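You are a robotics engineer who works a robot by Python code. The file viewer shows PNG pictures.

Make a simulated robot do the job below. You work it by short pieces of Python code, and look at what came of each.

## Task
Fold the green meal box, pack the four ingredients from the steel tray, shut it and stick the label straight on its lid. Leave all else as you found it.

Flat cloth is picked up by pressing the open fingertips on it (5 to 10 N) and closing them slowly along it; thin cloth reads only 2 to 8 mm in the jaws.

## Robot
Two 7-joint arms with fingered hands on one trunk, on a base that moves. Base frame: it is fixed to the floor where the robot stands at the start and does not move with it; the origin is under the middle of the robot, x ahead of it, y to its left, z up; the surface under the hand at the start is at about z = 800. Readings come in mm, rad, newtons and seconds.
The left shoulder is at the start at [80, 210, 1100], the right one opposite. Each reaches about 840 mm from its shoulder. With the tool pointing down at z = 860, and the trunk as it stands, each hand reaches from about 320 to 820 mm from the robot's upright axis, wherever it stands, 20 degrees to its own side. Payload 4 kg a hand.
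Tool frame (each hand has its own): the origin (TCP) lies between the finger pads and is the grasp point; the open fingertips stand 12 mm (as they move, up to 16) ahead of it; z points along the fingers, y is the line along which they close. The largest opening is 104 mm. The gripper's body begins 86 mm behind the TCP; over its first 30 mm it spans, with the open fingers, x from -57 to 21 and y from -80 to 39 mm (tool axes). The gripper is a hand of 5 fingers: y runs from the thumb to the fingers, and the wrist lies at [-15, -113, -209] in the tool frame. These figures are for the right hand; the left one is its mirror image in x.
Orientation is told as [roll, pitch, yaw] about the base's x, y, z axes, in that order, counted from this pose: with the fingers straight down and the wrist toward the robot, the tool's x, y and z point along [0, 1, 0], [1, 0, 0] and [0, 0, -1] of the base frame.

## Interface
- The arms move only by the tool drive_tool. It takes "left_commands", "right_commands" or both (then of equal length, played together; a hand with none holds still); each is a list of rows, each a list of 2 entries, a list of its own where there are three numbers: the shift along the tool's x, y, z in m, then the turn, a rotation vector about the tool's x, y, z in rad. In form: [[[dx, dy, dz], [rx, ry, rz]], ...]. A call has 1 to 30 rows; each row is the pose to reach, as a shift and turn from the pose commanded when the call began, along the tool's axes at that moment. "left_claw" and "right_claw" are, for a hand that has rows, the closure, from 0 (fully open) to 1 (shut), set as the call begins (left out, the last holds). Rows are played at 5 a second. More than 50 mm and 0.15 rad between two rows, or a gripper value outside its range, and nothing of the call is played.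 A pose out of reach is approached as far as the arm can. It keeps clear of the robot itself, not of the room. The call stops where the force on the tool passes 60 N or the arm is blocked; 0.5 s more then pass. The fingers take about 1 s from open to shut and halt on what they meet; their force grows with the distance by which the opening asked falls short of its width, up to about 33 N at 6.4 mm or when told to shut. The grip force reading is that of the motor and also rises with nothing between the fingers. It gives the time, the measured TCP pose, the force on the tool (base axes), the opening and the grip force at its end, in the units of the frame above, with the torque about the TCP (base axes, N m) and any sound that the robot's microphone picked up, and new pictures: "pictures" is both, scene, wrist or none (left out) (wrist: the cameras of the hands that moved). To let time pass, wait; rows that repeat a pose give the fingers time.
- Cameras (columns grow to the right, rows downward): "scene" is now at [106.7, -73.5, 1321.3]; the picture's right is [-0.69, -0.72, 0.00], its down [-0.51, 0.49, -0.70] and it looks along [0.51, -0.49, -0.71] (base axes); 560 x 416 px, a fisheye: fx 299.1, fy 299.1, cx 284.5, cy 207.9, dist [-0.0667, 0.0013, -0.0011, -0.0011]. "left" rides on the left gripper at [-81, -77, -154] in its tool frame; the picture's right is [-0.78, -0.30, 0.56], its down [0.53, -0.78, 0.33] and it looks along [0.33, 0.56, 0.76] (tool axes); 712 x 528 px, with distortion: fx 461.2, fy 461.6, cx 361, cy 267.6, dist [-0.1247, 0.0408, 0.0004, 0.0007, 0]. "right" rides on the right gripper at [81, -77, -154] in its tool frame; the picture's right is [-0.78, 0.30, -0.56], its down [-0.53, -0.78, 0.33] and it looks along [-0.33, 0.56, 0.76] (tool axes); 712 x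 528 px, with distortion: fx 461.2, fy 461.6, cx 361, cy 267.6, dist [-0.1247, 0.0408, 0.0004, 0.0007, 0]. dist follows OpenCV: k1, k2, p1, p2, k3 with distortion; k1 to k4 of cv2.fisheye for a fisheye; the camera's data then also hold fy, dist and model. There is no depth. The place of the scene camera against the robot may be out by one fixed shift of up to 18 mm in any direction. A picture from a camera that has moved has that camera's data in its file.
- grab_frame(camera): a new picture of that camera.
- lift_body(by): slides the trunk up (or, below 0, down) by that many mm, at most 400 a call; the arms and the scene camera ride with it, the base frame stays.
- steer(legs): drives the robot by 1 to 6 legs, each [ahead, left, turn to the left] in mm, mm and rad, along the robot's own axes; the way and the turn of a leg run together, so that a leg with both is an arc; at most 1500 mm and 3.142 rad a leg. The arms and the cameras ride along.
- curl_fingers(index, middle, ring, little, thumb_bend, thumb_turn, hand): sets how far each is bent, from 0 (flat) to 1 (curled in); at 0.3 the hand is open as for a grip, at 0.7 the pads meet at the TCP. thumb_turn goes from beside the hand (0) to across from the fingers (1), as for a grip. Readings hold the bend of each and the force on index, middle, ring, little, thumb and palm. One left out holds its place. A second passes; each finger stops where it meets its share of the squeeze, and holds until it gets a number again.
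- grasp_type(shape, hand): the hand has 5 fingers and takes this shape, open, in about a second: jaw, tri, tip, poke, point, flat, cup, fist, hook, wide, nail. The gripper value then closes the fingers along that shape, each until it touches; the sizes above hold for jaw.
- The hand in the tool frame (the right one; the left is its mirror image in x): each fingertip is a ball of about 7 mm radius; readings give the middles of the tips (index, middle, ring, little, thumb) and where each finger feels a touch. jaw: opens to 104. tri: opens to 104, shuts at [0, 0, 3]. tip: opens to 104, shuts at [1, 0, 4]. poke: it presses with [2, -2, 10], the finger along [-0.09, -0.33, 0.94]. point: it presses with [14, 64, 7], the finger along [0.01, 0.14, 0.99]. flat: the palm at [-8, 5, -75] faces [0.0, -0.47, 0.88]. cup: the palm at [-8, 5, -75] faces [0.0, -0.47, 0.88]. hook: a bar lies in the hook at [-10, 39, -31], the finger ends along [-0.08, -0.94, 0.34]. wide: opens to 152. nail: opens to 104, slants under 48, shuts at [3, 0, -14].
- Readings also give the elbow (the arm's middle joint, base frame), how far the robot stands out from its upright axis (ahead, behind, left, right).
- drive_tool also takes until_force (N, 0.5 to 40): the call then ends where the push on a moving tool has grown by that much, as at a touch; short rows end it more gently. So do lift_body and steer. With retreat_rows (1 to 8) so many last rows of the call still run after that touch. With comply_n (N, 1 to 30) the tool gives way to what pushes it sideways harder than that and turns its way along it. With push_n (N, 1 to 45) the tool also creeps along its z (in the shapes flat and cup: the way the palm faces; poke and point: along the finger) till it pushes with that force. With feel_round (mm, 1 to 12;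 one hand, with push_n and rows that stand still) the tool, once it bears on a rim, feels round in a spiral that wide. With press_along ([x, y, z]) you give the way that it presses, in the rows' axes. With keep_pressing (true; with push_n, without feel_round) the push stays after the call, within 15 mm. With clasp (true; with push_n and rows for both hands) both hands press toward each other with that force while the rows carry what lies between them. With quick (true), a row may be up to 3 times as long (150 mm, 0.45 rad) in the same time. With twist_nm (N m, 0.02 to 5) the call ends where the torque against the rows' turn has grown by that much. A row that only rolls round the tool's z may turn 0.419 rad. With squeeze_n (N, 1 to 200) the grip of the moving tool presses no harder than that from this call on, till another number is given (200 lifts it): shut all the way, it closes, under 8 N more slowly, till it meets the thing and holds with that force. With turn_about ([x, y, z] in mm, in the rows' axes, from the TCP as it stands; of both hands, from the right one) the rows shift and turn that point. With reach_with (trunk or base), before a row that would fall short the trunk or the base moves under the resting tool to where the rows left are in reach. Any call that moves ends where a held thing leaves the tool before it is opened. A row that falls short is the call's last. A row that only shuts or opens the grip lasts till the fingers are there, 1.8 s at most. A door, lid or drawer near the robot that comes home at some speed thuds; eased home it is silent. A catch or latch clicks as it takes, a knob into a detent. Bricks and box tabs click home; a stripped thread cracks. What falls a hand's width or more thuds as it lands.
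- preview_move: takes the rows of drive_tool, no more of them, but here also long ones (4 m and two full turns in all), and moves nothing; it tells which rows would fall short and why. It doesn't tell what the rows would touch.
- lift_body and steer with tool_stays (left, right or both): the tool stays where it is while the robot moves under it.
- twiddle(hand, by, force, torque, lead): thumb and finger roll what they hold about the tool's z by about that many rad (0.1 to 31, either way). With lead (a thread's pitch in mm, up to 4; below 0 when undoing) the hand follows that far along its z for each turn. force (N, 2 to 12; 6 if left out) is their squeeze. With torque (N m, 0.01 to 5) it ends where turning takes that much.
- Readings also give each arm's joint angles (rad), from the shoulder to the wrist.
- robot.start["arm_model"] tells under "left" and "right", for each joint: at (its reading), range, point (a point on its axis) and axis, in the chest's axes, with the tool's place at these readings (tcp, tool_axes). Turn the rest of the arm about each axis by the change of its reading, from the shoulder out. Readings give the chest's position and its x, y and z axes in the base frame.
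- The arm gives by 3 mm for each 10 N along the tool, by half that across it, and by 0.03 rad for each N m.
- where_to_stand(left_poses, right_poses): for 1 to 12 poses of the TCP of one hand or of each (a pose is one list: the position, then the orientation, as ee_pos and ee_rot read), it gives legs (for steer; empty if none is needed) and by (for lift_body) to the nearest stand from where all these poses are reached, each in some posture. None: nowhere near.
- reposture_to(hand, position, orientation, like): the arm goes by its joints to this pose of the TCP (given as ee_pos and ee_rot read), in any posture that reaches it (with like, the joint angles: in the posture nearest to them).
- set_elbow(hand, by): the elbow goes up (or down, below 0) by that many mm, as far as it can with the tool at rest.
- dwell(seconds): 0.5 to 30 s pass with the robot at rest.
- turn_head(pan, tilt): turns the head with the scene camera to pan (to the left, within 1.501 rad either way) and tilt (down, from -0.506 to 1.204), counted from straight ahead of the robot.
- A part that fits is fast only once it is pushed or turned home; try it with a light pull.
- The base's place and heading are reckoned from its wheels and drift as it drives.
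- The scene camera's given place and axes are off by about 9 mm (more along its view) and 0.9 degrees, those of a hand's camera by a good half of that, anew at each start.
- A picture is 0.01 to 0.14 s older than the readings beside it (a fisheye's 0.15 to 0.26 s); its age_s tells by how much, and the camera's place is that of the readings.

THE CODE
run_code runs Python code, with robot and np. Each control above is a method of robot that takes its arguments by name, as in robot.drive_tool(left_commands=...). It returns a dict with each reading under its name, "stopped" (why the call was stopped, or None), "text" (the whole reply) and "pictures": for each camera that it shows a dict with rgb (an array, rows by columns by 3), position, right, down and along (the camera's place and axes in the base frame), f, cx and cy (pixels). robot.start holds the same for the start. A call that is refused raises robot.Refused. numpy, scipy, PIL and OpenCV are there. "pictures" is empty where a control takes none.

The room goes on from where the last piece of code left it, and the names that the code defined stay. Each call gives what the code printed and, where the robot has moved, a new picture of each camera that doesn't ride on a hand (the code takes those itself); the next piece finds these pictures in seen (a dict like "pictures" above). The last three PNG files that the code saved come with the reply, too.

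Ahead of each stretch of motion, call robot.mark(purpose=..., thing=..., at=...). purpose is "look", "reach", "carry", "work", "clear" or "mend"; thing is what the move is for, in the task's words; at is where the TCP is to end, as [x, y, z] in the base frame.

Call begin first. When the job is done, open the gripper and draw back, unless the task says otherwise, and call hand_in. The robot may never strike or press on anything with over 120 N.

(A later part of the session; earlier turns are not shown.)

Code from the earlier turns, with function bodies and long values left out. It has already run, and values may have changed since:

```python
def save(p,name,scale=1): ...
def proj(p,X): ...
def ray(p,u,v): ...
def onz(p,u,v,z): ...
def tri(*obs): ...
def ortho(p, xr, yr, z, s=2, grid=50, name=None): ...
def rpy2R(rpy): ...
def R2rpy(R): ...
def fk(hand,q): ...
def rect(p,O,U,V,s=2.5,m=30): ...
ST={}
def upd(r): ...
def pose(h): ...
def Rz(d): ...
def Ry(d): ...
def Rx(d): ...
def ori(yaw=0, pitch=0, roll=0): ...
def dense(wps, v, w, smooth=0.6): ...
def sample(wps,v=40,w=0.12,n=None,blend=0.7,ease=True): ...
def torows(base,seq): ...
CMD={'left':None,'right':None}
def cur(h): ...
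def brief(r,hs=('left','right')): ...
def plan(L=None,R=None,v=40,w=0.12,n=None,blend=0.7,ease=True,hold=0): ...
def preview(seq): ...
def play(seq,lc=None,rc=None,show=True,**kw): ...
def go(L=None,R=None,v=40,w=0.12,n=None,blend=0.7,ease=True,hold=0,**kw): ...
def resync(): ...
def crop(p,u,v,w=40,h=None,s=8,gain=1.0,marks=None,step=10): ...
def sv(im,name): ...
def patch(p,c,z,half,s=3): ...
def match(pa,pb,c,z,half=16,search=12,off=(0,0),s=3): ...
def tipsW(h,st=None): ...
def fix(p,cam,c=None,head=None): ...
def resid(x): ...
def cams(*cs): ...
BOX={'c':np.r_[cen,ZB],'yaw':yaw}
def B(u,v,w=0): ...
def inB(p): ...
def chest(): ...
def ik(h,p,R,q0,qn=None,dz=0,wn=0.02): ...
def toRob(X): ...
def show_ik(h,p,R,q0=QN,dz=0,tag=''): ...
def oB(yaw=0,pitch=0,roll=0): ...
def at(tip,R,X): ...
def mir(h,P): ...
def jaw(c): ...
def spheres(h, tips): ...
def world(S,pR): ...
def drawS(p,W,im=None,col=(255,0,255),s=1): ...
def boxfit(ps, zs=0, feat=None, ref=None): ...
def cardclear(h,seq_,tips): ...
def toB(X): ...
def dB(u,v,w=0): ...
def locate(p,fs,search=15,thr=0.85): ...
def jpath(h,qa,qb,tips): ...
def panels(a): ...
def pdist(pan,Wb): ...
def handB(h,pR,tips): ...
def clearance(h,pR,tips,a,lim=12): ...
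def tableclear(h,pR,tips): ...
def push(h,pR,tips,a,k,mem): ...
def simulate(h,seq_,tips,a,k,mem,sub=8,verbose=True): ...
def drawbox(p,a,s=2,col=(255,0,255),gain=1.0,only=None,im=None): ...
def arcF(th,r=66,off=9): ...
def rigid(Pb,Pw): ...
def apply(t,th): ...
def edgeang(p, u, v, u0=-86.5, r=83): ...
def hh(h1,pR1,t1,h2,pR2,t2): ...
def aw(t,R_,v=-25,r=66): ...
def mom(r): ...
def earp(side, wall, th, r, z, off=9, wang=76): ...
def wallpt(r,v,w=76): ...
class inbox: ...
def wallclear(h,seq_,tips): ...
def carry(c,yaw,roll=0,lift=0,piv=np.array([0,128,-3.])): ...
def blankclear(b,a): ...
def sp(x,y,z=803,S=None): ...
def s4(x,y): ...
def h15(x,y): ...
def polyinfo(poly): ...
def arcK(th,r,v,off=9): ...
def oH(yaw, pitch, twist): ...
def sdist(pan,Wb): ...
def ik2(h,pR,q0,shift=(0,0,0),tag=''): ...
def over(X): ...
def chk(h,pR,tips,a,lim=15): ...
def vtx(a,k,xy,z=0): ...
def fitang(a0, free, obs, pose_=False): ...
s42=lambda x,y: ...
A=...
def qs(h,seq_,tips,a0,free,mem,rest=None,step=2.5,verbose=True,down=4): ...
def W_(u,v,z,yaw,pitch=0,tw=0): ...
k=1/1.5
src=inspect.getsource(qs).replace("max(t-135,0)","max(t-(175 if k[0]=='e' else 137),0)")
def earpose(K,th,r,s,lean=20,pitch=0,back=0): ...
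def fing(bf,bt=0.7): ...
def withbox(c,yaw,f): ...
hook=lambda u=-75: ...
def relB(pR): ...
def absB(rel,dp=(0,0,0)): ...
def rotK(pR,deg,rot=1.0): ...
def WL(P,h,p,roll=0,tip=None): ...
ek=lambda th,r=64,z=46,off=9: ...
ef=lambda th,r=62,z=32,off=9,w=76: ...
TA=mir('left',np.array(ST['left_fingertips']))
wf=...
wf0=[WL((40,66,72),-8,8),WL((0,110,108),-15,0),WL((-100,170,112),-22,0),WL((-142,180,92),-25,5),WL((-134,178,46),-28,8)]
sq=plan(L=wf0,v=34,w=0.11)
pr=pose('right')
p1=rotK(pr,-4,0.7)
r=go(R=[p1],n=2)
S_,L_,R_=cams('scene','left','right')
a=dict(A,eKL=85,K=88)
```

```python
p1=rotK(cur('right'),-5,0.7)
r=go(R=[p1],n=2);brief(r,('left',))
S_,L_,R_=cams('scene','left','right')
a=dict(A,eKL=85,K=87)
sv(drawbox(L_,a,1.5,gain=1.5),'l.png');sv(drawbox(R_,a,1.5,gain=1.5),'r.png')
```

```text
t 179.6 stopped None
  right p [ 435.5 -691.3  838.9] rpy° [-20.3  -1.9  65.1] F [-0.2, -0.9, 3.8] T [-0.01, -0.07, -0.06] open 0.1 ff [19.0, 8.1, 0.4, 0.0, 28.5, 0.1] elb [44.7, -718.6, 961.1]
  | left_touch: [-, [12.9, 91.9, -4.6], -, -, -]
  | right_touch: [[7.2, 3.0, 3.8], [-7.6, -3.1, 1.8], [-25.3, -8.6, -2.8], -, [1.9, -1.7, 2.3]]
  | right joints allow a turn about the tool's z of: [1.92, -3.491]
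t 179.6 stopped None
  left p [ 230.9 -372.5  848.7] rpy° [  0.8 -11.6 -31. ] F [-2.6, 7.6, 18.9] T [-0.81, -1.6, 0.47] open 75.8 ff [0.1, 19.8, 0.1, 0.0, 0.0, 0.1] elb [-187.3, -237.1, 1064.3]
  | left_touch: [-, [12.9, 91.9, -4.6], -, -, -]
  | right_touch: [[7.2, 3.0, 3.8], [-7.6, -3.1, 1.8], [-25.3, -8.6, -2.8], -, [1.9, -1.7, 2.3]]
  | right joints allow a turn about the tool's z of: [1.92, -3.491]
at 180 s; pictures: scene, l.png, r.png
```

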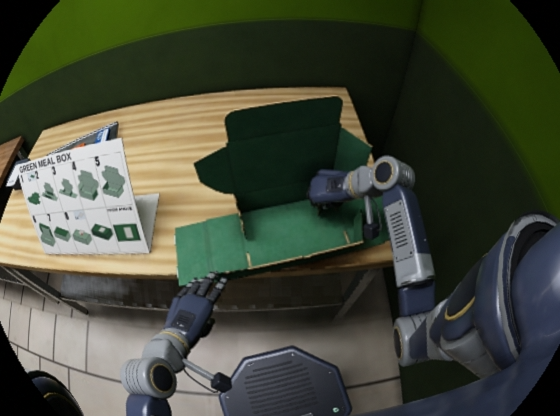

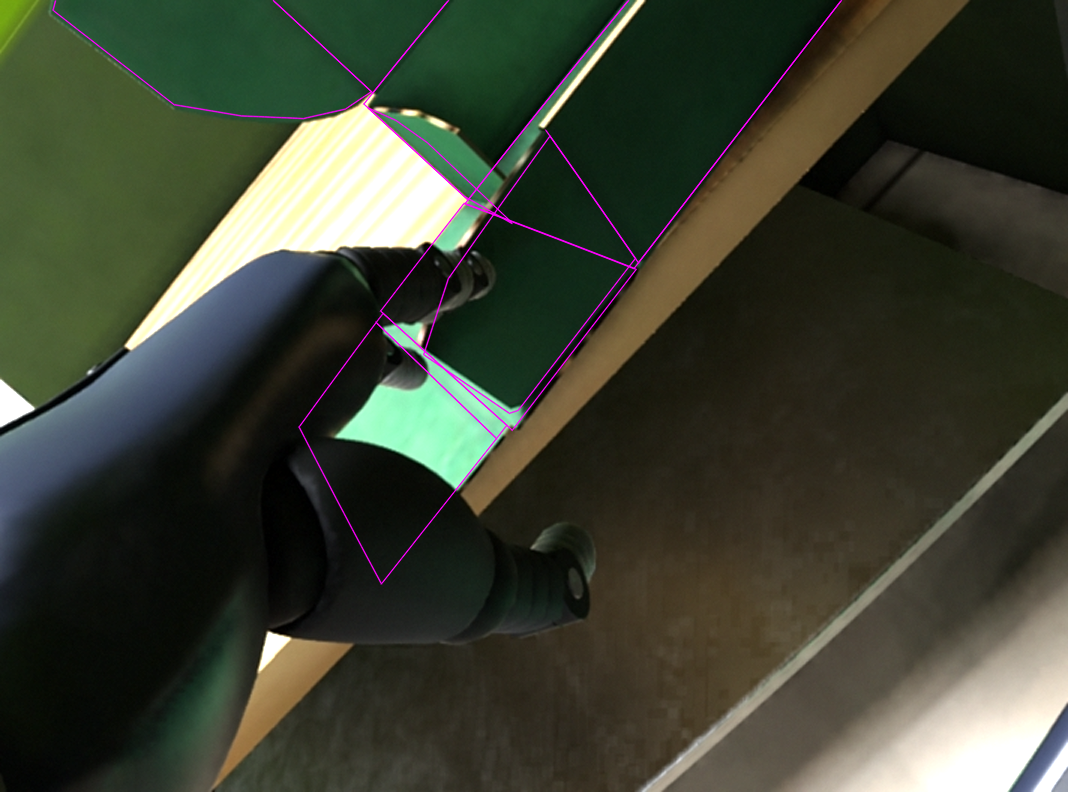

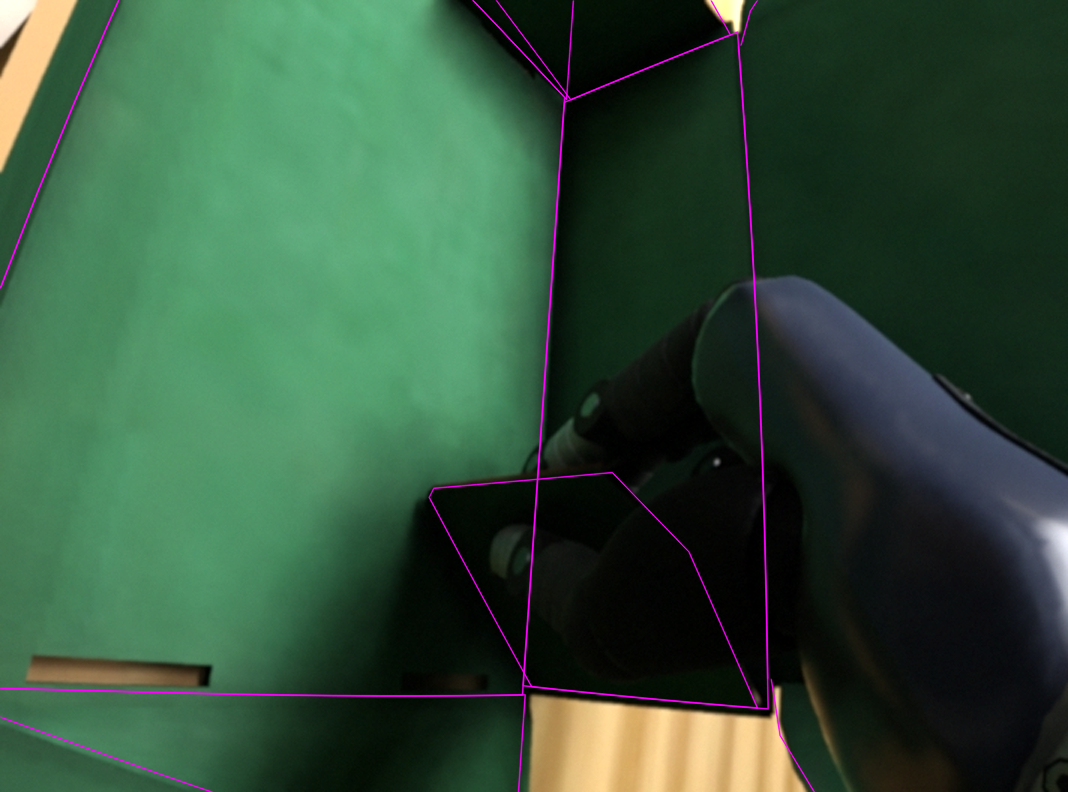

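```python
p0=cur('right');p1=rotK(p0,6,0.7)
robot.mark(purpose='work',thing='green meal box: back wall',at=p1[0].round().tolist())
r=play(plan(R=[p1],n=2,hold=3),push_n=22,press_along=(p0[1].T@[0,0,-1.]).tolist(),keep_pressing=True);brief(r,('left',))
A.update(eKL=95)
print(toB(CMD['left'][0]) if CMD['left'] else None, toB(wf0[-1][0]),toB(pose('left')[0]))
CMD['left']=wf0[-1]
wf=[WL((-150,178,60),-28,8),WL((-146,178,42),-29,8),WL((-104,180,36),-32,8),WL(ef(30,r=54,z=34,w=90),-48,5),WL(ef(60,r=48,z=32,w=87),-63,3),WL(ef(90,r=44,z=32,w=80),-78,2),WL(ef(120,r=46,z=32,w=72),-88,2),WL(ef(150,r=54,z=32,w=66),-95,2)]
sq=plan(L=wf,v=22,w=0.11)
a=qs('left',[cur('left')]+sq['left'],TA,A,['eKL','F','eFL'],['eKL','F','eFL'],rest={'eKL':95,'F':75},down=8)
preview(sq)
```

```text
t 181.2 stopped None
  right p [ 432.4 -692.6  835.2] rpy° [-24.6  -3.6  65.3] F [3.1, -4.2, 21.3] T [-0.03, -0.01, 0.0] open 0.1 ff [21.7, 8.6, 2.2, 0.1, 32.8, 0.1] elb [33.7, -696.4, 956.5]
  | left_mean force: [-3.1, 6.11, 18.42]
  | left_touch: [-, [13.4, 94.3, -5.0], -, -, -]
  | right_mean force: [3.53, -4.34, 21.07]
  | right_touch: [[5.2, 2.4, 3.2], [-10.1, -2.5, 1.4], [-25.3, -6.2, -2.1], -, [0.5, -1.1, 1.9]]
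  | right joints allow a turn about the tool's z of: [2.094, -3.665]
t 181.2 stopped None
  left p [ 229.7 -373.6  849.2] rpy° [  0.8 -11.7 -31. ] F [-2.9, 5.8, 18.7] T [-0.79, -1.61, 0.39] open 75.5 ff [0.0, 24.8, 0.1, 0.0, 0.0, 0.1] elb [-187.2, -232.3, 1060.6]
  | left_mean force: [-3.1, 6.11, 18.42]
  | left_touch: [-, [13.4, 94.3, -5.0], -, -, -]
  | right_mean force: [3.53, -4.34, 21.07]
  | right_touch: [[5.2, 2.4, 3.2], [-10.1, -2.5, 1.4], [-25.3, -6.2, -2.1], -, [0.5, -1.1, 1.9]]
  | right joints allow a turn about the tool's z of: [2.094, -3.665]
None [-190.02  215.6    34.24] [-186.37  218.75   46.2 ]
1 {'eKL': 96, 'F': 74, 'eFL': 0} {} tab 75.7 wall 629 card 147.7
2 {'eKL': 96, 'F': 74, 'eFL': 0} {} tab 77.4 wall 631 card 149.1
3 {'eKL': 96, 'F': 74, 'eFL': 0} {} tab 62.4 wall 637 card 143.3
4 {'eKL': 96, 'F': 78, 'eFL': 7} {'eFL': (-0.0, 'R1.0')} tab 45.8 wall 646 card 135.4
5 {'eKL': 96, 'F': 81, 'eFL': 18} {'eFL': (-0.1, 'R1.0')} tab 33.4 wall 659 card 127.4
6 {'eKL': 96, 'F': 81, 'eFL': 28} {'eFL': (-0.2, 'R1.0')} tab 27.4 wall 677 card 117.8
7 {'eKL': 96, 'F': 85, 'eFL': 37} {'eFL': (-0.2, 'M0.9')} tab 26.2 wall 680 card 109.3
8 {'eKL': 96, 'F': 84, 'eFL': 47} {'eFL': (-0.2, 'M0.9')} tab 25.3 wall 676 card 100.7
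9 {'eKL': 96, 'F': 82, 'eFL': 58} {'eFL': (-0.2, 'M0.9')} tab 24.5 wall 670 card 99.0
10 {'eKL': 96, 'F': 80, 'eFL': 68} {'eFL': (-0.2, 'M0.9')} tab 23.8 wall 663 card 96.6
11 {'eKL': 96, 'F': 77, 'eFL': 77} {'eFL': (-0.3, 'M0.9')} tab 21.7 wall 655 card 93.5
12 {'eKL': 96, 'F': 75, 'eFL': 87} {'eFL': (-0.2, 'M0.9')} tab 19.9 wall 646 card 91.5
13 {'eKL': 96, 'F': 73, 'eFL': 100} {'eFL': (-0.3, 'I1.0')} tab 20.0 wall 634 card 87.8
14 {'eKL': 100, 'F': 69, 'eFL': 118} {'eFL': (-0.4, 'I1.0'), 'eKL': (-0.0, 'L1.0')} tab 20.1 wall 617 card 85.9
15 {'eKL': 96, 'F': 65, 'eFL': 139} {'eFL': (-0.4, 'I1.0')} tab 20.1 wall 597 card 82.2
16 {'eKL': 96, 'F': 64, 'eFL': 149} {'eFL': (-0.3, 'I1.0')} tab 20.1 wall 586 card 77.9
every row is in reach
left fingertips at the last pose, as now bent (base frame): [[339.0, -533.0, 843.0], [359.0, -545.0, 840.0], [377.0, -529.0, 837.0], [396.0, -523.0, 855.0], [360.0, -446.0, 827.0]]
at 181 s; pictures: scene
```

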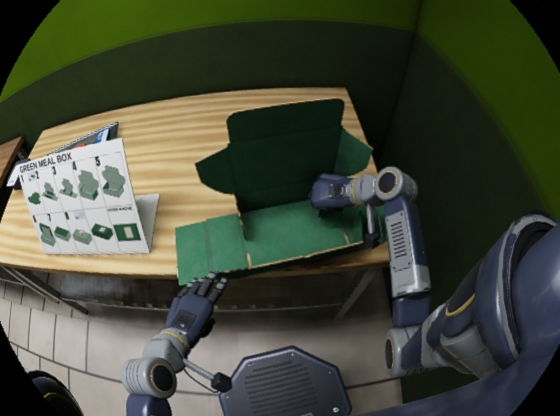

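```python
wf=[WL((-134,178,84),-28,8),WL((-160,178,80),-28,8),WL((-152,178,42),-29,8),WL((-104,180,36),-32,8),WL(ef(30,r=54,z=34,w=90),-46,5),WL(ef(60,r=47,z=32,w=87),-58,3),WL(ef(90,r=42,z=32,w=80),-68,2),WL(ef(120,r=43,z=32,w=72),-74,2),WL(ef(152,r=52,z=32,w=66),-80,2)]
sq=plan(L=wf,v=20,w=0.11,blend=0.5)
a=qs('left',[cur('left')]+sq['left'],TA,A,['eKL','F','eFL'],['eKL','F','eFL'],rest={'eKL':95,'F':75},down=8)
preview(sq)
```

```text
1 {'eKL': 96, 'F': 74, 'eFL': 0} {'eFL': (1.9, 'R1.0')} tab 71.7 wall 631 card 145.8
2 {'eKL': 96, 'F': 74, 'eFL': 0} {} tab 85.8 wall 631 card 147.7
3 {'eKL': 96, 'F': 74, 'eFL': 0} {} tab 97.9 wall 629 card 151.4
4 {'eKL': 96, 'F': 74, 'eFL': 0} {} tab 102.7 wall 627 card 158.9
5 {'eKL': 96, 'F': 74, 'eFL': 0} {} tab 90.6 wall 629 card 153.4
6 {'eKL': 96, 'F': 74, 'eFL': 0} {} tab 76.5 wall 632 card 148.8
7 {'eKL': 96, 'F': 74, 'eFL': 0} {'eFL': (4.0, 'R0.9')} tab 60.6 wall 639 card 142.8
8 {'eKL': 96, 'F': 78, 'eFL': 7} {'eFL': (-0.0, 'R1.0')} tab 45.4 wall 646 card 134.9
9 {'eKL': 96, 'F': 81, 'eFL': 18} {'eFL': (-0.1, 'R1.0')} tab 33.3 wall 658 card 127.3
10 {'eKL': 96, 'F': 81, 'eFL': 29} {'eFL': (-0.2, 'R1.0')} tab 27.3 wall 675 card 117.9
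11 {'eKL': 96, 'F': 85, 'eFL': 38} {'eFL': (-0.2, 'M0.9')} tab 26.1 wall 680 card 109.6
12 {'eKL': 96, 'F': 84, 'eFL': 50} {'eFL': (-0.2, 'M0.9')} tab 25.0 wall 674 card 103.7
13 {'eKL': 96, 'F': 81, 'eFL': 62} {'eFL': (-0.2, 'M0.9')} tab 24.0 wall 665 card 99.0
14 {'eKL': 96, 'F': 78, 'eFL': 75} {'eFL': (-0.2, 'M0.9')} tab 23.6 wall 654 card 96.6
15 {'eKL': 96, 'F': 74, 'eFL': 92} {'eFL': (-0.4, 'I1.0')} tab 22.3 wall 640 card 101.9
16 {'eKL': 96, 'F': 68, 'eFL': 117} {'eFL': (-0.4, 'I1.0')} tab 20.6 wall 620 card 106.2
17 {'eKL': 96, 'F': 65, 'eFL': 141} {'eFL': (-0.4, 'I1.0')} tab 20.5 wall 600 card 113.6
18 {'eKL': 96, 'F': 64, 'eFL': 150} {'eFL': (-0.3, 'I1.0')} tab 20.5 wall 590 card 111.3
every row is in reach
left fingertips at the last pose, as now bent (base frame): [[340.0, -532.0, 843.0], [363.0, -539.0, 840.0], [376.0, -519.0, 837.0], [392.0, -509.0, 855.0], [339.0, -443.0, 827.0]]
at 181 s; pictures: scene
```

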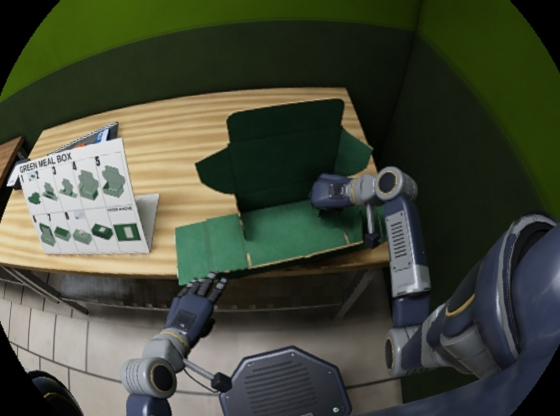

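```python
robot.mark(purpose='mend',thing='green meal box: left front ear',at=wf[2][0].round().tolist())
r=go(L=wf[:3],v=24,w=0.11,blend=0.4)
print(ST['left_fingertips'],toB(tipsW('left')))
if max(ST['left_finger forces'])<1.5:
    robot.mark(purpose='work',thing='green meal box: left front ear',at=wf[-1][0].round().tolist())
    r=go(L=wf[3:],v=20,w=0.11,blend=0.5);brief(r,('right',))
S_,L_,R_=cams('scene','left','right')
sv(drawbox(S_,a,2),'s.png');sv(drawbox(L_,a,1.5,gain=1.5),'l.png');sv(drawbox(R_,a,1.5,gain=1.5),'r.png'); print(toB(tipsW('left')))
```

```text
t 183.5 stopped None
  left p [ 208.9 -373.7  832.8] rpy° [ -0.1  -7.5 -33.3] F [-0.4, 0.3, -0.3] T [-0.03, -0.03, 0.0] open 77.2 ff [0.1, 0.1, 0.1, 0.0, 0.0, 0.0] elb [-191.3, -222.6, 1064.7]
  | right_touch: [[5.7, 3.0, 4.3], [-9.7, -1.9, 1.7], [-25.1, -6.6, -1.6], -, [0.6, -1.9, 1.5]]
  | left joints allow a turn about the tool's z of: [1.92, -0.349]
[[-8.2, 82.9, -10.6], [9.4, 71.4, 4.5], [28.6, 73.5, -4.8], [45.9, 65.5, -24.6], [0.3, -7.8, 3.5]] [[-140.35  170.82   51.15]
 [-140.09  190.75   34.65]
 [-130.03  207.15   44.1 ]
 [-130.84  227.41   62.65]
 [-213.33  220.85   25.31]]
t 186.4 stopped None
  left p [ 340.7 -449.3  828. ] rpy° [ -0.1  -1.8 -84.5] F [0.6, 0.4, 0.9] T [0.0, 0.04, 0.04] open 74.3 ff [0.7, 0.1, 0.1, 0.0, 0.0, 0.0] elb [67.7, -241.6, 956.0]
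  | left_touch: [[-11.8, 87.9, -8.1], -, -, -, -]
  | right_touch: [[6.2, 2.8, 4.3], [-10.3, -2.5, 1.9], [-25.2, -5.8, -2.4], -, [0.7, -1.4, 1.9]]
  | left joints allow a turn about the tool's z of: [2.793, -2.618]
t 186.4 stopped None
  right p [ 433.2 -691.6  834.3] rpy° [-24.5  -3.8  65.4] F [0.0, -2.9, 22.5] T [-0.02, 0.0, -0.01] open 0.1 ff [22.7, 8.2, 2.0, 0.0, 33.7, 0.0] elb [30.4, -692.1, 956.4]
  | left_touch: [[-11.8, 87.9, -8.1], -, -, -, -]
  | right_touch: [[6.2, 2.8, 4.3], [-10.3, -2.5, 1.9], [-25.2, -5.8, -2.4], -, [0.7, -1.4, 1.9]]
  | left joints allow a turn about the tool's z of: [2.793, -2.618]
[[-64.6   71.1   35.51]
 [-48.41  82.86  22.7 ]
 [-28.33  84.23  32.43]
 [-13.56  95.84  51.53]
 [-70.98 159.31  21.26]]
at 186 s; pictures: scene, s.png, l.png, r.png
```

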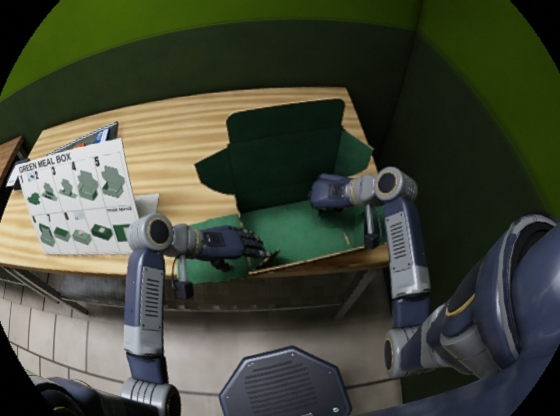

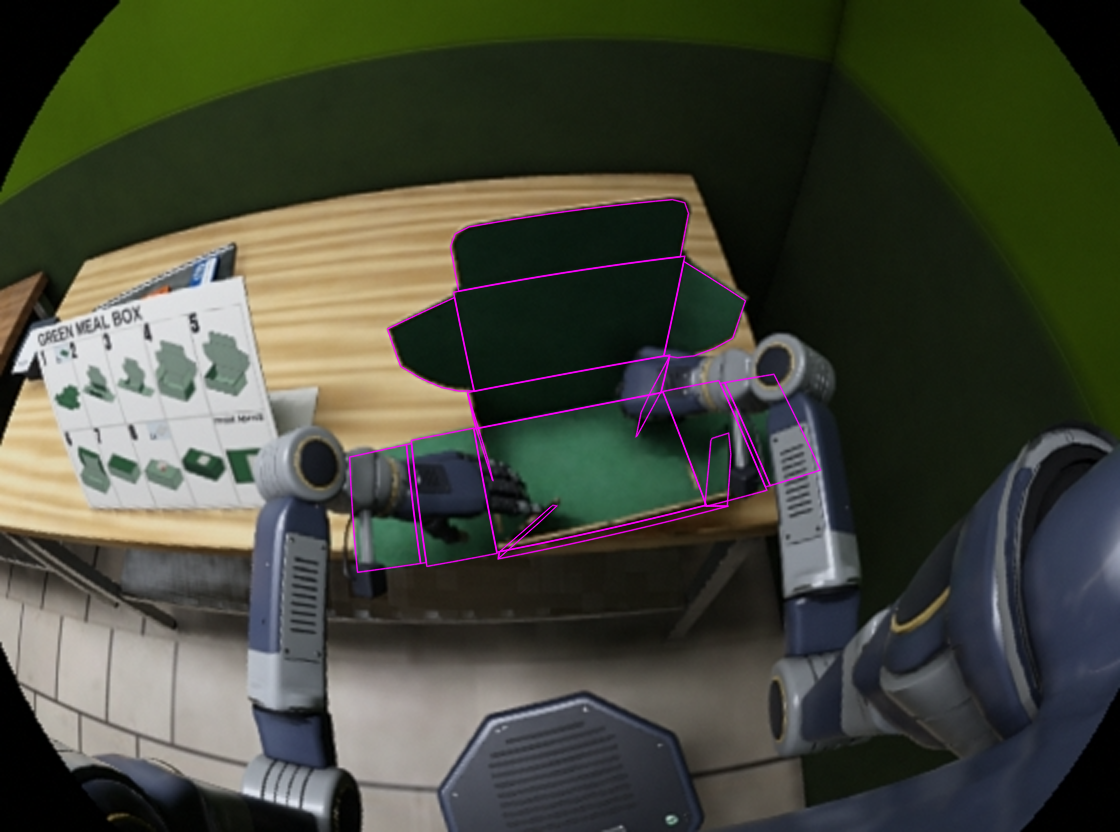

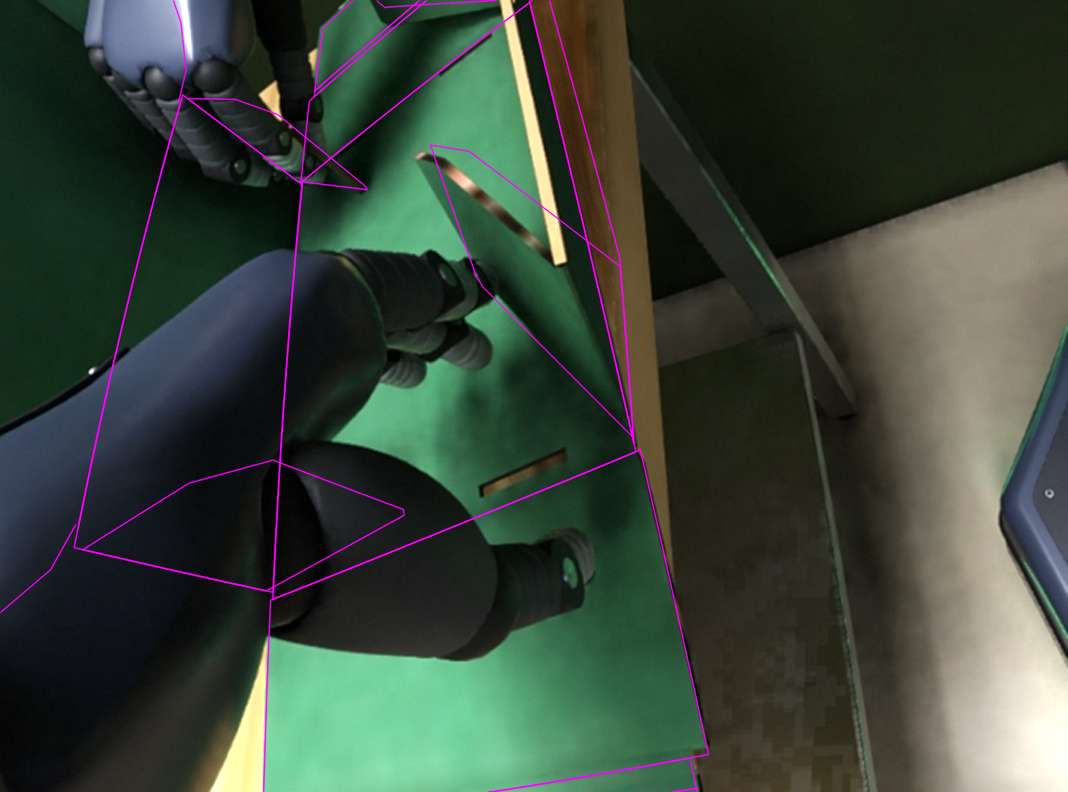

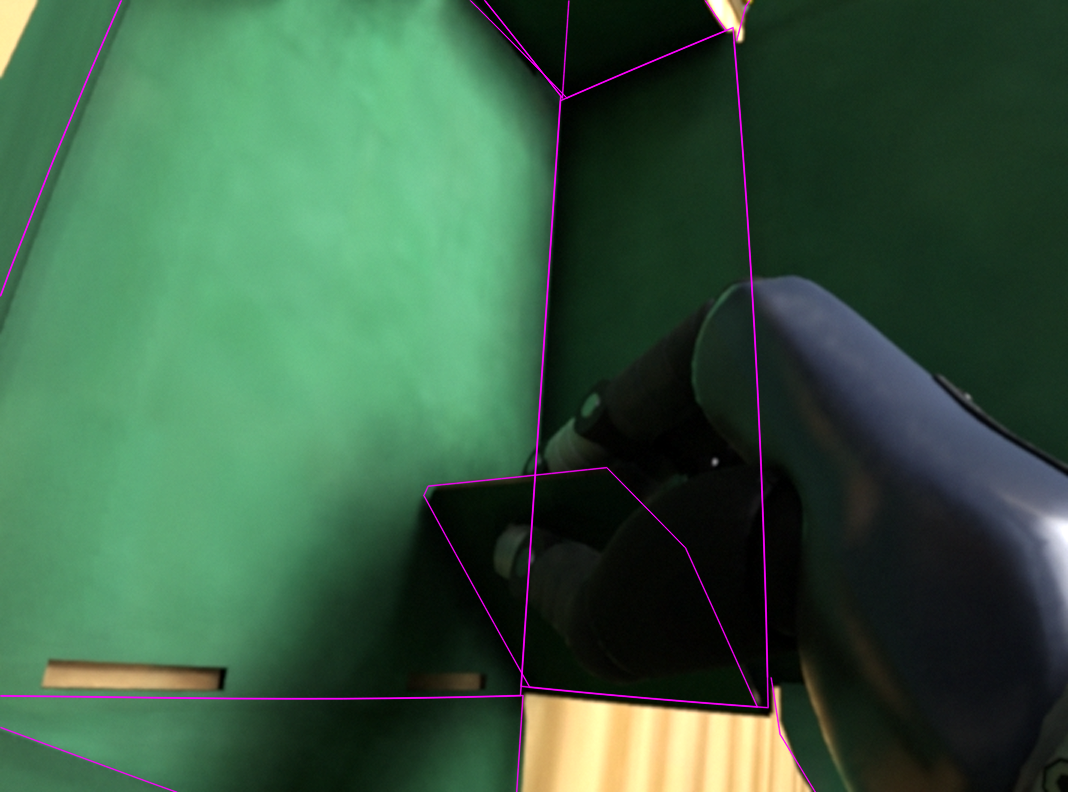

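```python
a=fitang(dict(A,eFL=150,F=76),['F','eFL'],[(L_,'F',(-83,125),560*k,263*k),(L_,'eFL',(-64.5,82),422*k,156*k),(L_,'base',(-61,121.5),565*k,454*k),(L_,'base',(-31,121.5),481*k,492*k),(L_,'oL',(-88,84),704*k,752*k),(L_,'base',(-46,-121.5),465*k,55*k)],pose_=True)
print(BOX,ST['left_bend'],ST['left_fingertips'])
# table edge in box frame
for v in (130,212,260,298): 
    us=np.linspace(-120,0,241);P=np.array([B(u,v) for u in us]);i=np.argmin(abs(P[:,0]-318.5-0.24*(P[:,1]+545)));print(v,us[i])
sv(drawbox(L_,a,1.5,gain=1.5),'l.png')
```

```text
{'F': 71.2, 'eFL': 154.2} [ 1.06 -1.05  0.15] res [ 0.2  2.3 -0.6 -1.  -4.2  3.7  3.3 -0.7  0.4 -2.   0.7  0.6]
{'c': array([ 400.  , -606.91,  803.  ]), 'yaw': np.float64(-4.196480529023556)} [0.13, 0.22, 0.2, 0.19, 0.73, 1.0] [[-8.6, 80.6, -8.0], [9.4, 71.4, 4.5], [29.4, 73.8, -5.2], [45.9, 65.5, -24.6], [0.3, -7.8, 3.5]]
130 -73.5
212 -60.0
260 -52.5
298 -46.0
at 186 s; pictures: l.png
```

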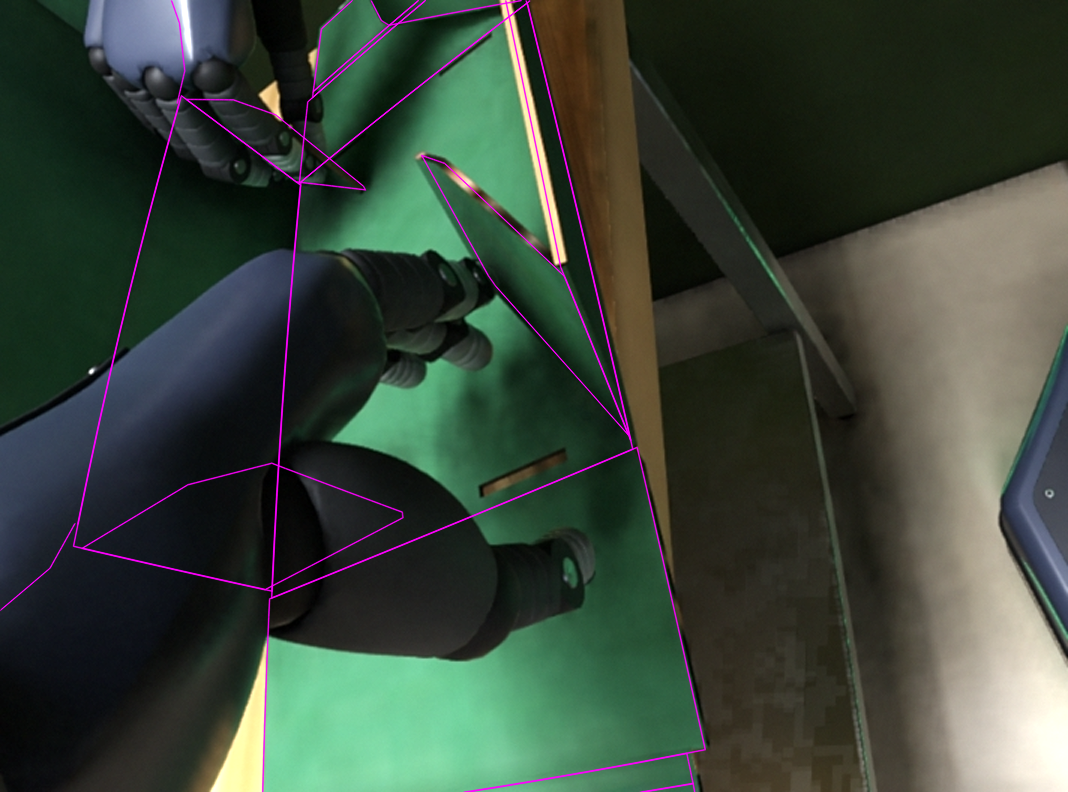

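```python
A.update(F=75,eFL=82,eKL=95)
exec(src.replace("(175 if k[0]=='e' else 137)","(175 if k[0]=='e' else 90 if k[0]=='o' else 137)"))
TA=mir('left',np.array(ST['left_fingertips']));IL=mir('left',TA)[0]
out=[WL((-62,150,45),-65,8),WL((-85,235,38),-42,18),WL((-118,270,20),-30,26),WL((-112,280,-15),-28,28)]
sq=plan(L=out,v=30,w=0.11)
a=qs('left',[cur('left')]+sq['left'],TA,dict(A,eFL=152,F=71),['eFL','F'],['eFL','F'],rest={'eFL':82,'F':75},down=8)
print([chk('left',s,TA,A,8)[2] for s in sq['left'][4:]])
up=[WL((-69,272,-15),-28,28),WL((-66,270,20),-32,28),WL((-56,256,65),-45,28),WL((-42,224,110),-62,30),WL((-28,180,138),-78,33),WL((-20,140,146),-88,38),WL((-18,105,138),-90,42),WL((-18,78,119),-90,38),WL((-18,62,98),-90,25)]
sq=sample([out[-1]]+up,v=20,w=0.1)
a=qs('left',[out[-1]]+sq,TA,A,['oL','tL','iL'],['oL','tL','iL'])
print([hh('left',s,TA,'right',pose('right'),jaw(1))[0] for s in sq][-6:])
q=np.array(ST['left_joint angles'])
for s in out+up: q=ik2('left',s,q)
```

```text
1 {'eFL': 147, 'F': 65} {'eFL': (-0.2, 'I1.0')} tab 20.7 wall 591 card 109.3
2 {'eFL': 121, 'F': 69} {'eFL': (-0.2, 'I1.0')} tab 24.8 wall 618 card 108.1
3 {'eFL': 82, 'F': 75} {'eFL': (1.7, 'I1.0')} tab 26.8 wall 645 card 101.1
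4 {'eFL': 82, 'F': 75} {} tab 26.6 wall 667 card 93.4
5 {'eFL': 82, 'F': 75} {} tab 24.8 wall 685 card 94.0
6 {'eFL': 82, 'F': 75} {} tab 23.4 wall 704 card 92.1
7 {'eFL': 82, 'F': 75} {} tab 25.1 wall 723 card 86.6
8 {'eFL': 82, 'F': 75} {} tab 30.1 wall 739 card 83.0
9 {'eFL': 82, 'F': 75} {} tab 38.3 wall 751 card 87.0
10 {'eFL': 82, 'F': 75} {} tab 47.1 wall 747 card 92.3
11 {'eFL': 82, 'F': 75} {} tab 48.4 wall 748 card 85.6
12 {'eFL': 82, 'F': 75} {} tab 47.2 wall 749 card 78.7
[{}, {}, {}, {}, {}, {}, {}, {}]
1 {'oL': 0, 'tL': 0, 'iL': 0} {} tab 37.5 wall 749 card 70.1
2 {'oL': 0, 'tL': 0, 'iL': 0} {'iL': (1.2, 'M0.7')} tab 17.9 wall 749 card 61.1
3 {'oL': 3, 'tL': 2, 'iL': 2} {'iL': (-0.0, 'M0.6')} tab 4.2 wall 751 card 59.2
4 {'oL': 8, 'tL': 5, 'iL': 4} {'iL': (-0.1, 'I0.7')} tab 2.5 wall 759 card 61.0
5 {'oL': 13, 'tL': 7, 'iL': 7} {'iL': (-0.1, 'I0.6')} tab 10.4 wall 770 card 64.0
6 {'oL': 17, 'tL': 9, 'iL': 9} {'iL': (-0.1, 'I0.6')} tab 26.7 wall 765 card 65.2
7 {'oL': 22, 'tL': 11, 'iL': 10} {'iL': (-0.1, 'I0.9')} tab 43.9 wall 760 card 64.6
8 {'oL': 29, 'tL': 12, 'iL': 10} {'iL': (-0.2, 'I1.0')} tab 46.9 wall 751 card 66.0
9 {'oL': 35, 'tL': 14, 'iL': 12} {'iL': (-0.3, 'I1.0')} tab 47.3 wall 742 card 69.6
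10 {'oL': 40, 'tL': 15, 'iL': 14} {'iL': (-0.3, 'I1.0')} tab 52.8 wall 732 card 73.2
11 {'oL': 45, 'tL': 17, 'iL': 15} {'iL': (-0.3, 'I1.0')} tab 59.2 wall 719 card 74.0
12 {'oL': 51, 'tL': 18, 'iL': 16} {'iL': (-0.3, 'I1.0')} tab 66.8 wall 706 card 70.6
13 {'oL': 56, 'tL': 19, 'iL': 17} {'iL': (-0.3, 'I1.0')} tab 73.9 wall 692 card 66.4
14 {'oL': 62, 'tL': 20, 'iL': 18} {'iL': (-0.3, 'I1.0')} tab 77.0 wall 677 card 58.6
15 {'oL': 73, 'tL': 16, 'iL': 13} {'iL': (-0.3, 'M1.0')} tab 77.8 wall 662 card 50.2
16 {'oL': 81, 'tL': 15, 'iL': 13} {'iL': (-0.3, 'M1.0')} tab 76.1 wall 647 card 51.5
17 {'oL': 90, 'tL': 15, 'iL': 12} {'iL': (-0.4, 'M1.0')} tab 70.8 wall 631 card 43.6
18 {'oL': 91, 'tL': 28, 'iL': 23} {'iL': (-0.6, 'M1.0')} tab 63.4 wall 614 card 35.3
19 {'oL': 90, 'tL': 42, 'iL': 33} {'eFL': (3.7, 'T1.0'), 'iL': (-0.7, 'M1.0')} tab 54.4 wall 596 card 32.3
20 {'oL': 87, 'tL': 51, 'iL': 40} {'eFL': (-0.6, 'T1.0'), 'oL': (-0.1, 'T1.0'), 'iL': (-0.6, 'M1.0')} tab 49.6 wall 586 card 35.5
21 {'oL': 89, 'tL': 56, 'iL': 43} {'eFL': (-1.6, 'T1.0'), 'oL': (-0.2, 'T1.0'), 'iL': (-0.6, 'M1.0')} tab 47.3 wall 579 card 40.9
22 {'oL': 89, 'tL': 58, 'iL': 44} {'eFL': (-2.0, 'T1.0'), 'oL': (-0.3, 'T1.0'), 'iL': (-0.6, 'M1.0')} tab 46.2 wall 576 card 43.4
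[159.3, 140.4, 121.2, 109.5, 102.8, 99.8]
 left err 0.0 0.0 q [-0.06 -0.06  0.07  1.78  0.73 -1.41 -1.2 ] elb [ 37. 211. 957.] wr [ 330.  214. 1020.]
 left err 0.0 0.0 q [ 0.15 -0.45  0.18  1.88  1.03 -1.11 -1.41] elb [-71. 185. 993.] wr [215. 278. 972.]
 left err 0.0 0.0 q [ 0.35 -0.64  0.19  1.77  1.39 -1.   -1.8 ] elb [-107.  141. 1026.] wr [134. 286. 919.]
 left err 0.0 0.0 q [ 0.39 -0.57  0.19  1.58  1.49 -1.   -1.96] elb [ -89.  140. 1013.] wr [132. 290. 875.]
 left err 0.0 0.0 q [ 0.37 -0.48  0.11  1.56  1.43 -0.91 -1.87] elb [-69. 153. 997.] wr [175. 280. 874.]
 left err 0.0 0.0 q [ 0.33 -0.46  0.15  1.67  1.34 -1.   -1.73] elb [-67. 159. 995.] wr [189. 292. 909.]
 left err 0.0 0.0 q [ 0.28 -0.29  0.22  1.72  1.21 -1.3  -1.59] elb [-23. 178. 973.] wr [242. 319. 954.]
 left err 0.0 0.0 q [ 0.25 -0.02  0.19  1.64  1.17 -1.59 -1.53] elb [ 52. 200. 955.] wr [322. 327. 990.]
 left err 0.0 0.0 q [ 0.18  0.22  0.12  1.43  1.2  -1.72 -1.53] elb [123. 216. 958.] wr [ 407.  302. 1004.]
 left err 0.0 0.0 q [ 0.09  0.37  0.07  1.2   1.28 -1.74 -1.62] elb [165. 217. 968.] wr [461. 265. 988.]
 left err 0.0 0.0 q [ 0.02  0.39  0.06  1.08  1.34 -1.67 -1.69] elb [171. 210. 970.] wr [471. 231. 961.]
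 left err 0.0 0.0 q [-0.04  0.38  0.03  1.09  1.29 -1.58 -1.67] elb [169. 206. 969.] wr [469. 202. 961.]
 left err 0.0 0.0 q [-0.07  0.39 -0.04  1.22  1.09 -1.53 -1.51] elb [171. 204. 970.] wr [ 468.  170. 1001.]
at 186 s; pictures: none, as the robot has not moved
```

```python
TH=mir('left',TA)[4]
out=[WL((-62,150,45),-62,8),WL((-88,235,36),-36,18),WL((-118,272,12),-22,26),WL((-108,280,-19),-20,29),WL((-71,276,-19),-20,29)]
sq=plan(L=out,v=30,w=0.11,blend=0.5)
for s in sq['left'][3:]: print(chk('left',s,TA,A,8),toB(s[0]+s[1]@IL).round())
up1=[WL((-69,275,16),-22,29),WL((-58,258,65),-38,28),WL((-45,224,110),-55,28),WL((-32,182,137),-70,30),WL((-26,150,144),-77,32)]
up2=[WL((-22,108,138),-81,35),WL((-20,78,122),-84,33),WL((-14,137.5,56),-88,23,tip=TH),WL((-12,137.5,54),-90,10,tip=TH)]
sq=sample([out[-1]]+up1+up2,v=20,w=0.1)
a=qs('left',[out[-1]]+sq,TA,A,['oL','tL','iL'],['oL','tL','iL'])
print(toB(sq[-1][0]+mir('left',TA)@sq[-1][1].T).round())
tl=[TA]+[fing(b) for b in (0.25,0.32,0.4,0.48,0.55,0.6,0.64)]
a=qs('left',[sq[-1]]*len(tl),tl,a,['oL','tL','iL'],['oL','tL','iL'])
```

```text
((27.0, 'M1.0'), 660, {}) [-64. 156.  44.]
((25.0, 'M1.0'), 677, {}) [-68. 173.  42.]
((23.0, 'M1.0'), 694, {}) [-74. 191.  40.]
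((23.7, 'M1.0'), 711, {}) [-80. 210.  39.]
((28.0, 'M1.0'), 729, {}) [-86. 229.  36.]
((34.4, 'M1.0'), 730, {}) [-96. 245.  29.]
((43.6, 'R1.0'), 723, {}) [-107.  259.   20.]
((53.1, 'R1.0'), 717, {}) [-115.  271.    9.]
((48.2, 'R1.0'), 717, {}) [-108.  278.  -12.]
((25.7, 'R1.0'), 719, {'iL': (7.4, 'I0.9')}) [-85. 278. -19.]
((11.3, 'R1.0'), 720, {'iL': (-1.5, 'M0.6')}) [-71. 276. -19.]
1 {'oL': 3, 'tL': 2, 'iL': 2} {'iL': (-0.0, 'I0.8')} tab 10.4 wall 722 card 57.8
2 {'oL': 8, 'tL': 4, 'iL': 4} {'iL': (-0.1, 'I0.8')} tab 9.5 wall 727 card 59.5
3 {'oL': 13, 'tL': 7, 'iL': 6} {'iL': (-0.1, 'I0.7')} tab 12.4 wall 739 card 63.2
4 {'oL': 17, 'tL': 9, 'iL': 8} {'iL': (-0.1, 'I0.7')} tab 25.5 wall 755 card 67.4
5 {'oL': 21, 'tL': 11, 'iL': 10} {'iL': (-0.1, 'I0.7')} tab 41.5 wall 763 card 71.5
6 {'oL': 27, 'tL': 12, 'iL': 11} {'iL': (-0.2, 'I0.9')} tab 55.5 wall 754 card 70.8
7 {'oL': 33, 'tL': 13, 'iL': 12} {'iL': (-0.2, 'I1.0')} tab 54.8 wall 744 card 71.8
8 {'oL': 38, 'tL': 15, 'iL': 13} {'iL': (-0.3, 'I1.0')} tab 58.6 wall 734 card 76.7
9 {'oL': 44, 'tL': 17, 'iL': 15} {'iL': (-0.3, 'I1.0')} tab 63.5 wall 722 card 80.0
10 {'oL': 50, 'tL': 18, 'iL': 16} {'iL': (-0.3, 'I1.0')} tab 69.2 wall 708 card 81.8
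11 {'oL': 55, 'tL': 19, 'iL': 17} {'iL': (-0.3, 'I1.0')} tab 76.4 wall 694 card 78.4
12 {'oL': 61, 'tL': 20, 'iL': 18} {'iL': (-0.3, 'I1.0')} tab 80.8 wall 678 card 75.9
13 {'oL': 68, 'tL': 20, 'iL': 18} {'iL': (-0.3, 'I1.0')} tab 82.1 wall 662 card 71.5
14 {'oL': 81, 'tL': 14, 'iL': 12} {'iL': (-0.3, 'M1.0')} tab 79.7 wall 645 card 66.8
15 {'oL': 90, 'tL': 14, 'iL': 11} {'iL': (-0.4, 'M1.0')} tab 75.6 wall 628 card 74.3
16 {'oL': 91, 'tL': 28, 'iL': 22} {'iL': (-0.6, 'M1.0')} tab 69.4 wall 611 card 70.3
17 {'oL': 90, 'tL': 41, 'iL': 32} {'iL': (-0.7, 'M1.0')} tab 61.9 wall 595 card 62.7
18 {'oL': 85, 'tL': 52, 'iL': 41} {'eFL': (-2.4, 'T1.0'), 'oL': (-0.1, 'T1.0'), 'iL': (-0.6, 'M1.0')} tab 56.6 wall 583 card 59.5
19 {'oL': 88, 'tL': 55, 'iL': 43} {'eFL': (-4.8, 'T1.0'), 'oL': (-0.2, 'T1.0'), 'iL': (-0.6, 'M1.0')} tab 53.0 wall 575 card 57.9
20 {'oL': 89, 'tL': 59, 'iL': 46} {'eFL': (-4.6, 'T1.0'), 'oL': (-0.3, 'T1.0'), 'iL': (-0.6, 'M1.0')} tab 51.2 wall 570 card 59.0
21 {'oL': 89, 'tL': 63, 'iL': 48} {'eFL': (-4.1, 'T1.0'), 'oL': (-0.4, 'T1.0'), 'iL': (-0.5, 'M1.0')} tab 50.4 wall 567 card 60.1
22 {'oL': 89, 'tL': 65, 'iL': 50} {'eFL': (-3.8, 'T1.0'), 'oL': (-0.4, 'T1.0'), 'iL': (-0.5, 'M1.0')} tab 50.0 wall 566 card 60.3
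[[-21.  52.  81.]
 [ -3.  59.  67.]
 [ 17.  59.  77.]
 [ 34.  70.  94.]
 [-12. 138.  54.]]
1 {'oL': 89, 'tL': 66, 'iL': 49} {'eFL': (-3.9, 'T1.0'), 'oL': (-0.4, 'T1.0'), 'iL': (-0.6, 'M1.0')} tab 50.5 wall 580 card 60.3
2 {'oL': 89, 'tL': 73, 'iL': 50} {'eFL': (-3.9, 'T1.0'), 'oL': (-0.6, 'T1.0'), 'iL': (-0.7, 'M1.0')} tab 50.5 wall 588 card 60.3
3 {'oL': 88, 'tL': 84, 'iL': 50} {'eFL': (-3.9, 'T1.0'), 'oL': (-0.8, 'T1.0'), 'iL': (-0.8, 'M1.0')} tab 50.5 wall 593 card 60.3
4 {'oL': 88, 'tL': 97, 'iL': 48} {'eFL': (-3.9, 'T1.0'), 'oL': (-1.2, 'T1.0'), 'iL': (-0.9, 'M1.0')} tab 50.5 wall 598 card 60.3
5 {'oL': 88, 'tL': 111, 'iL': 45} {'eFL': (-3.9, 'T1.0'), 'oL': (-1.5, 'T1.0'), 'iL': (-1.1, 'M1.0')} tab 50.5 wall 602 card 60.3
6 {'oL': 87, 'tL': 123, 'iL': 43} {'eFL': (-3.9, 'T1.0'), 'eKL': (-0.2, 'M1.0'), 'oL': (-1.8, 'T1.0'), 'iL': (-1.2, 'M1.0')} tab 50.5 wall 605 card 60.3
7 {'oL': 87, 'tL': 133, 'iL': 41} {'eFL': (-3.9, 'T1.0'), 'eKL': (-3.8, 'M1.0'), 'oL': (-2.0, 'T1.0'), 'iL': (-1.1, 'M1.0')} tab 50.5 wall 607 card 60.3
at 186 s; pictures: none, as the robot has not moved
```

```python
out=[WL((-62,150,45),-62,8),WL((-88,235,38),-36,18),WL((-122,272,14),-22,26),WL((-112,280,-21),-20,29)]
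sq=plan(L=out,v=32,w=0.12,blend=0.5);preview(sq)
robot.mark(purpose='reach',thing='green meal box: left side wall',at=WL((-71,276,-21),-20,29)[0].round().tolist())
r=play(sq);brief(r,('right',))
S_,L_,R_=cams('scene','left','right')
sv(drawbox(S_,A,2),'s.png');sv(drawbox(L_,A,1.5,gain=1.5),'l.png'); print(toB(tipsW('left')),ST['left_fingertips'])
```

```text
every row is in reach
left fingertips at the last pose, as now bent (base frame): [[308.0, -318.0, 782.0], [315.0, -302.0, 767.0], [320.0, -283.0, 776.0], [312.0, -261.0, 788.0], [246.0, -282.0, 730.0]]
t 189.3 stopped None
  left p [ 250.5 -284.1  735.1] rpy° [  0.1 -29.  -24.2] F [0.7, 0.6, 1.0] T [-0.01, 0.0, -0.01] open 79.3 ff [0.0, 0.0, 0.1, 0.0, 0.0, 0.0] elb [-150.4, -298.4, 1032.2]
  | right_touch: [[6.7, 3.5, 3.8], [-10.4, -2.4, 1.7], [-24.3, -6.1, -1.1], -, [0.3, -2.4, 2.0]]
  | left joints allow a turn about the tool's z of: [4.014, 0.0]
t 189.3 stopped None
  right p [ 432.5 -692.1  834.3] rpy° [-24.5  -3.7  65.4] F [1.5, -3.8, 22.1] T [-0.02, 0.0, 0.01] open 0.1 ff [22.4, 8.7, 2.5, 0.0, 33.5, 0.1] elb [30.4, -692.1, 956.4]
  | right_touch: [[6.7, 3.5, 3.8], [-10.4, -2.4, 1.7], [-24.3, -6.1, -1.1], -, [0.3, -2.4, 2.0]]
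  | left joints allow a turn about the tool's z of: [4.014, 0.0]
[[-110.89  279.91  -16.01]
 [-108.82  297.71  -37.15]
 [-104.44  317.38  -27.47]
 [-114.48  338.56  -14.51]
 [-177.43  313.05  -74.75]] [[-8.0, 85.3, -12.0], [9.4, 71.4, 4.5], [29.4, 73.8, -5.2], [45.9, 65.5, -24.6], [0.3, -7.8, 3.5]]
at 189 s; pictures: scene, s.png, l.png
```

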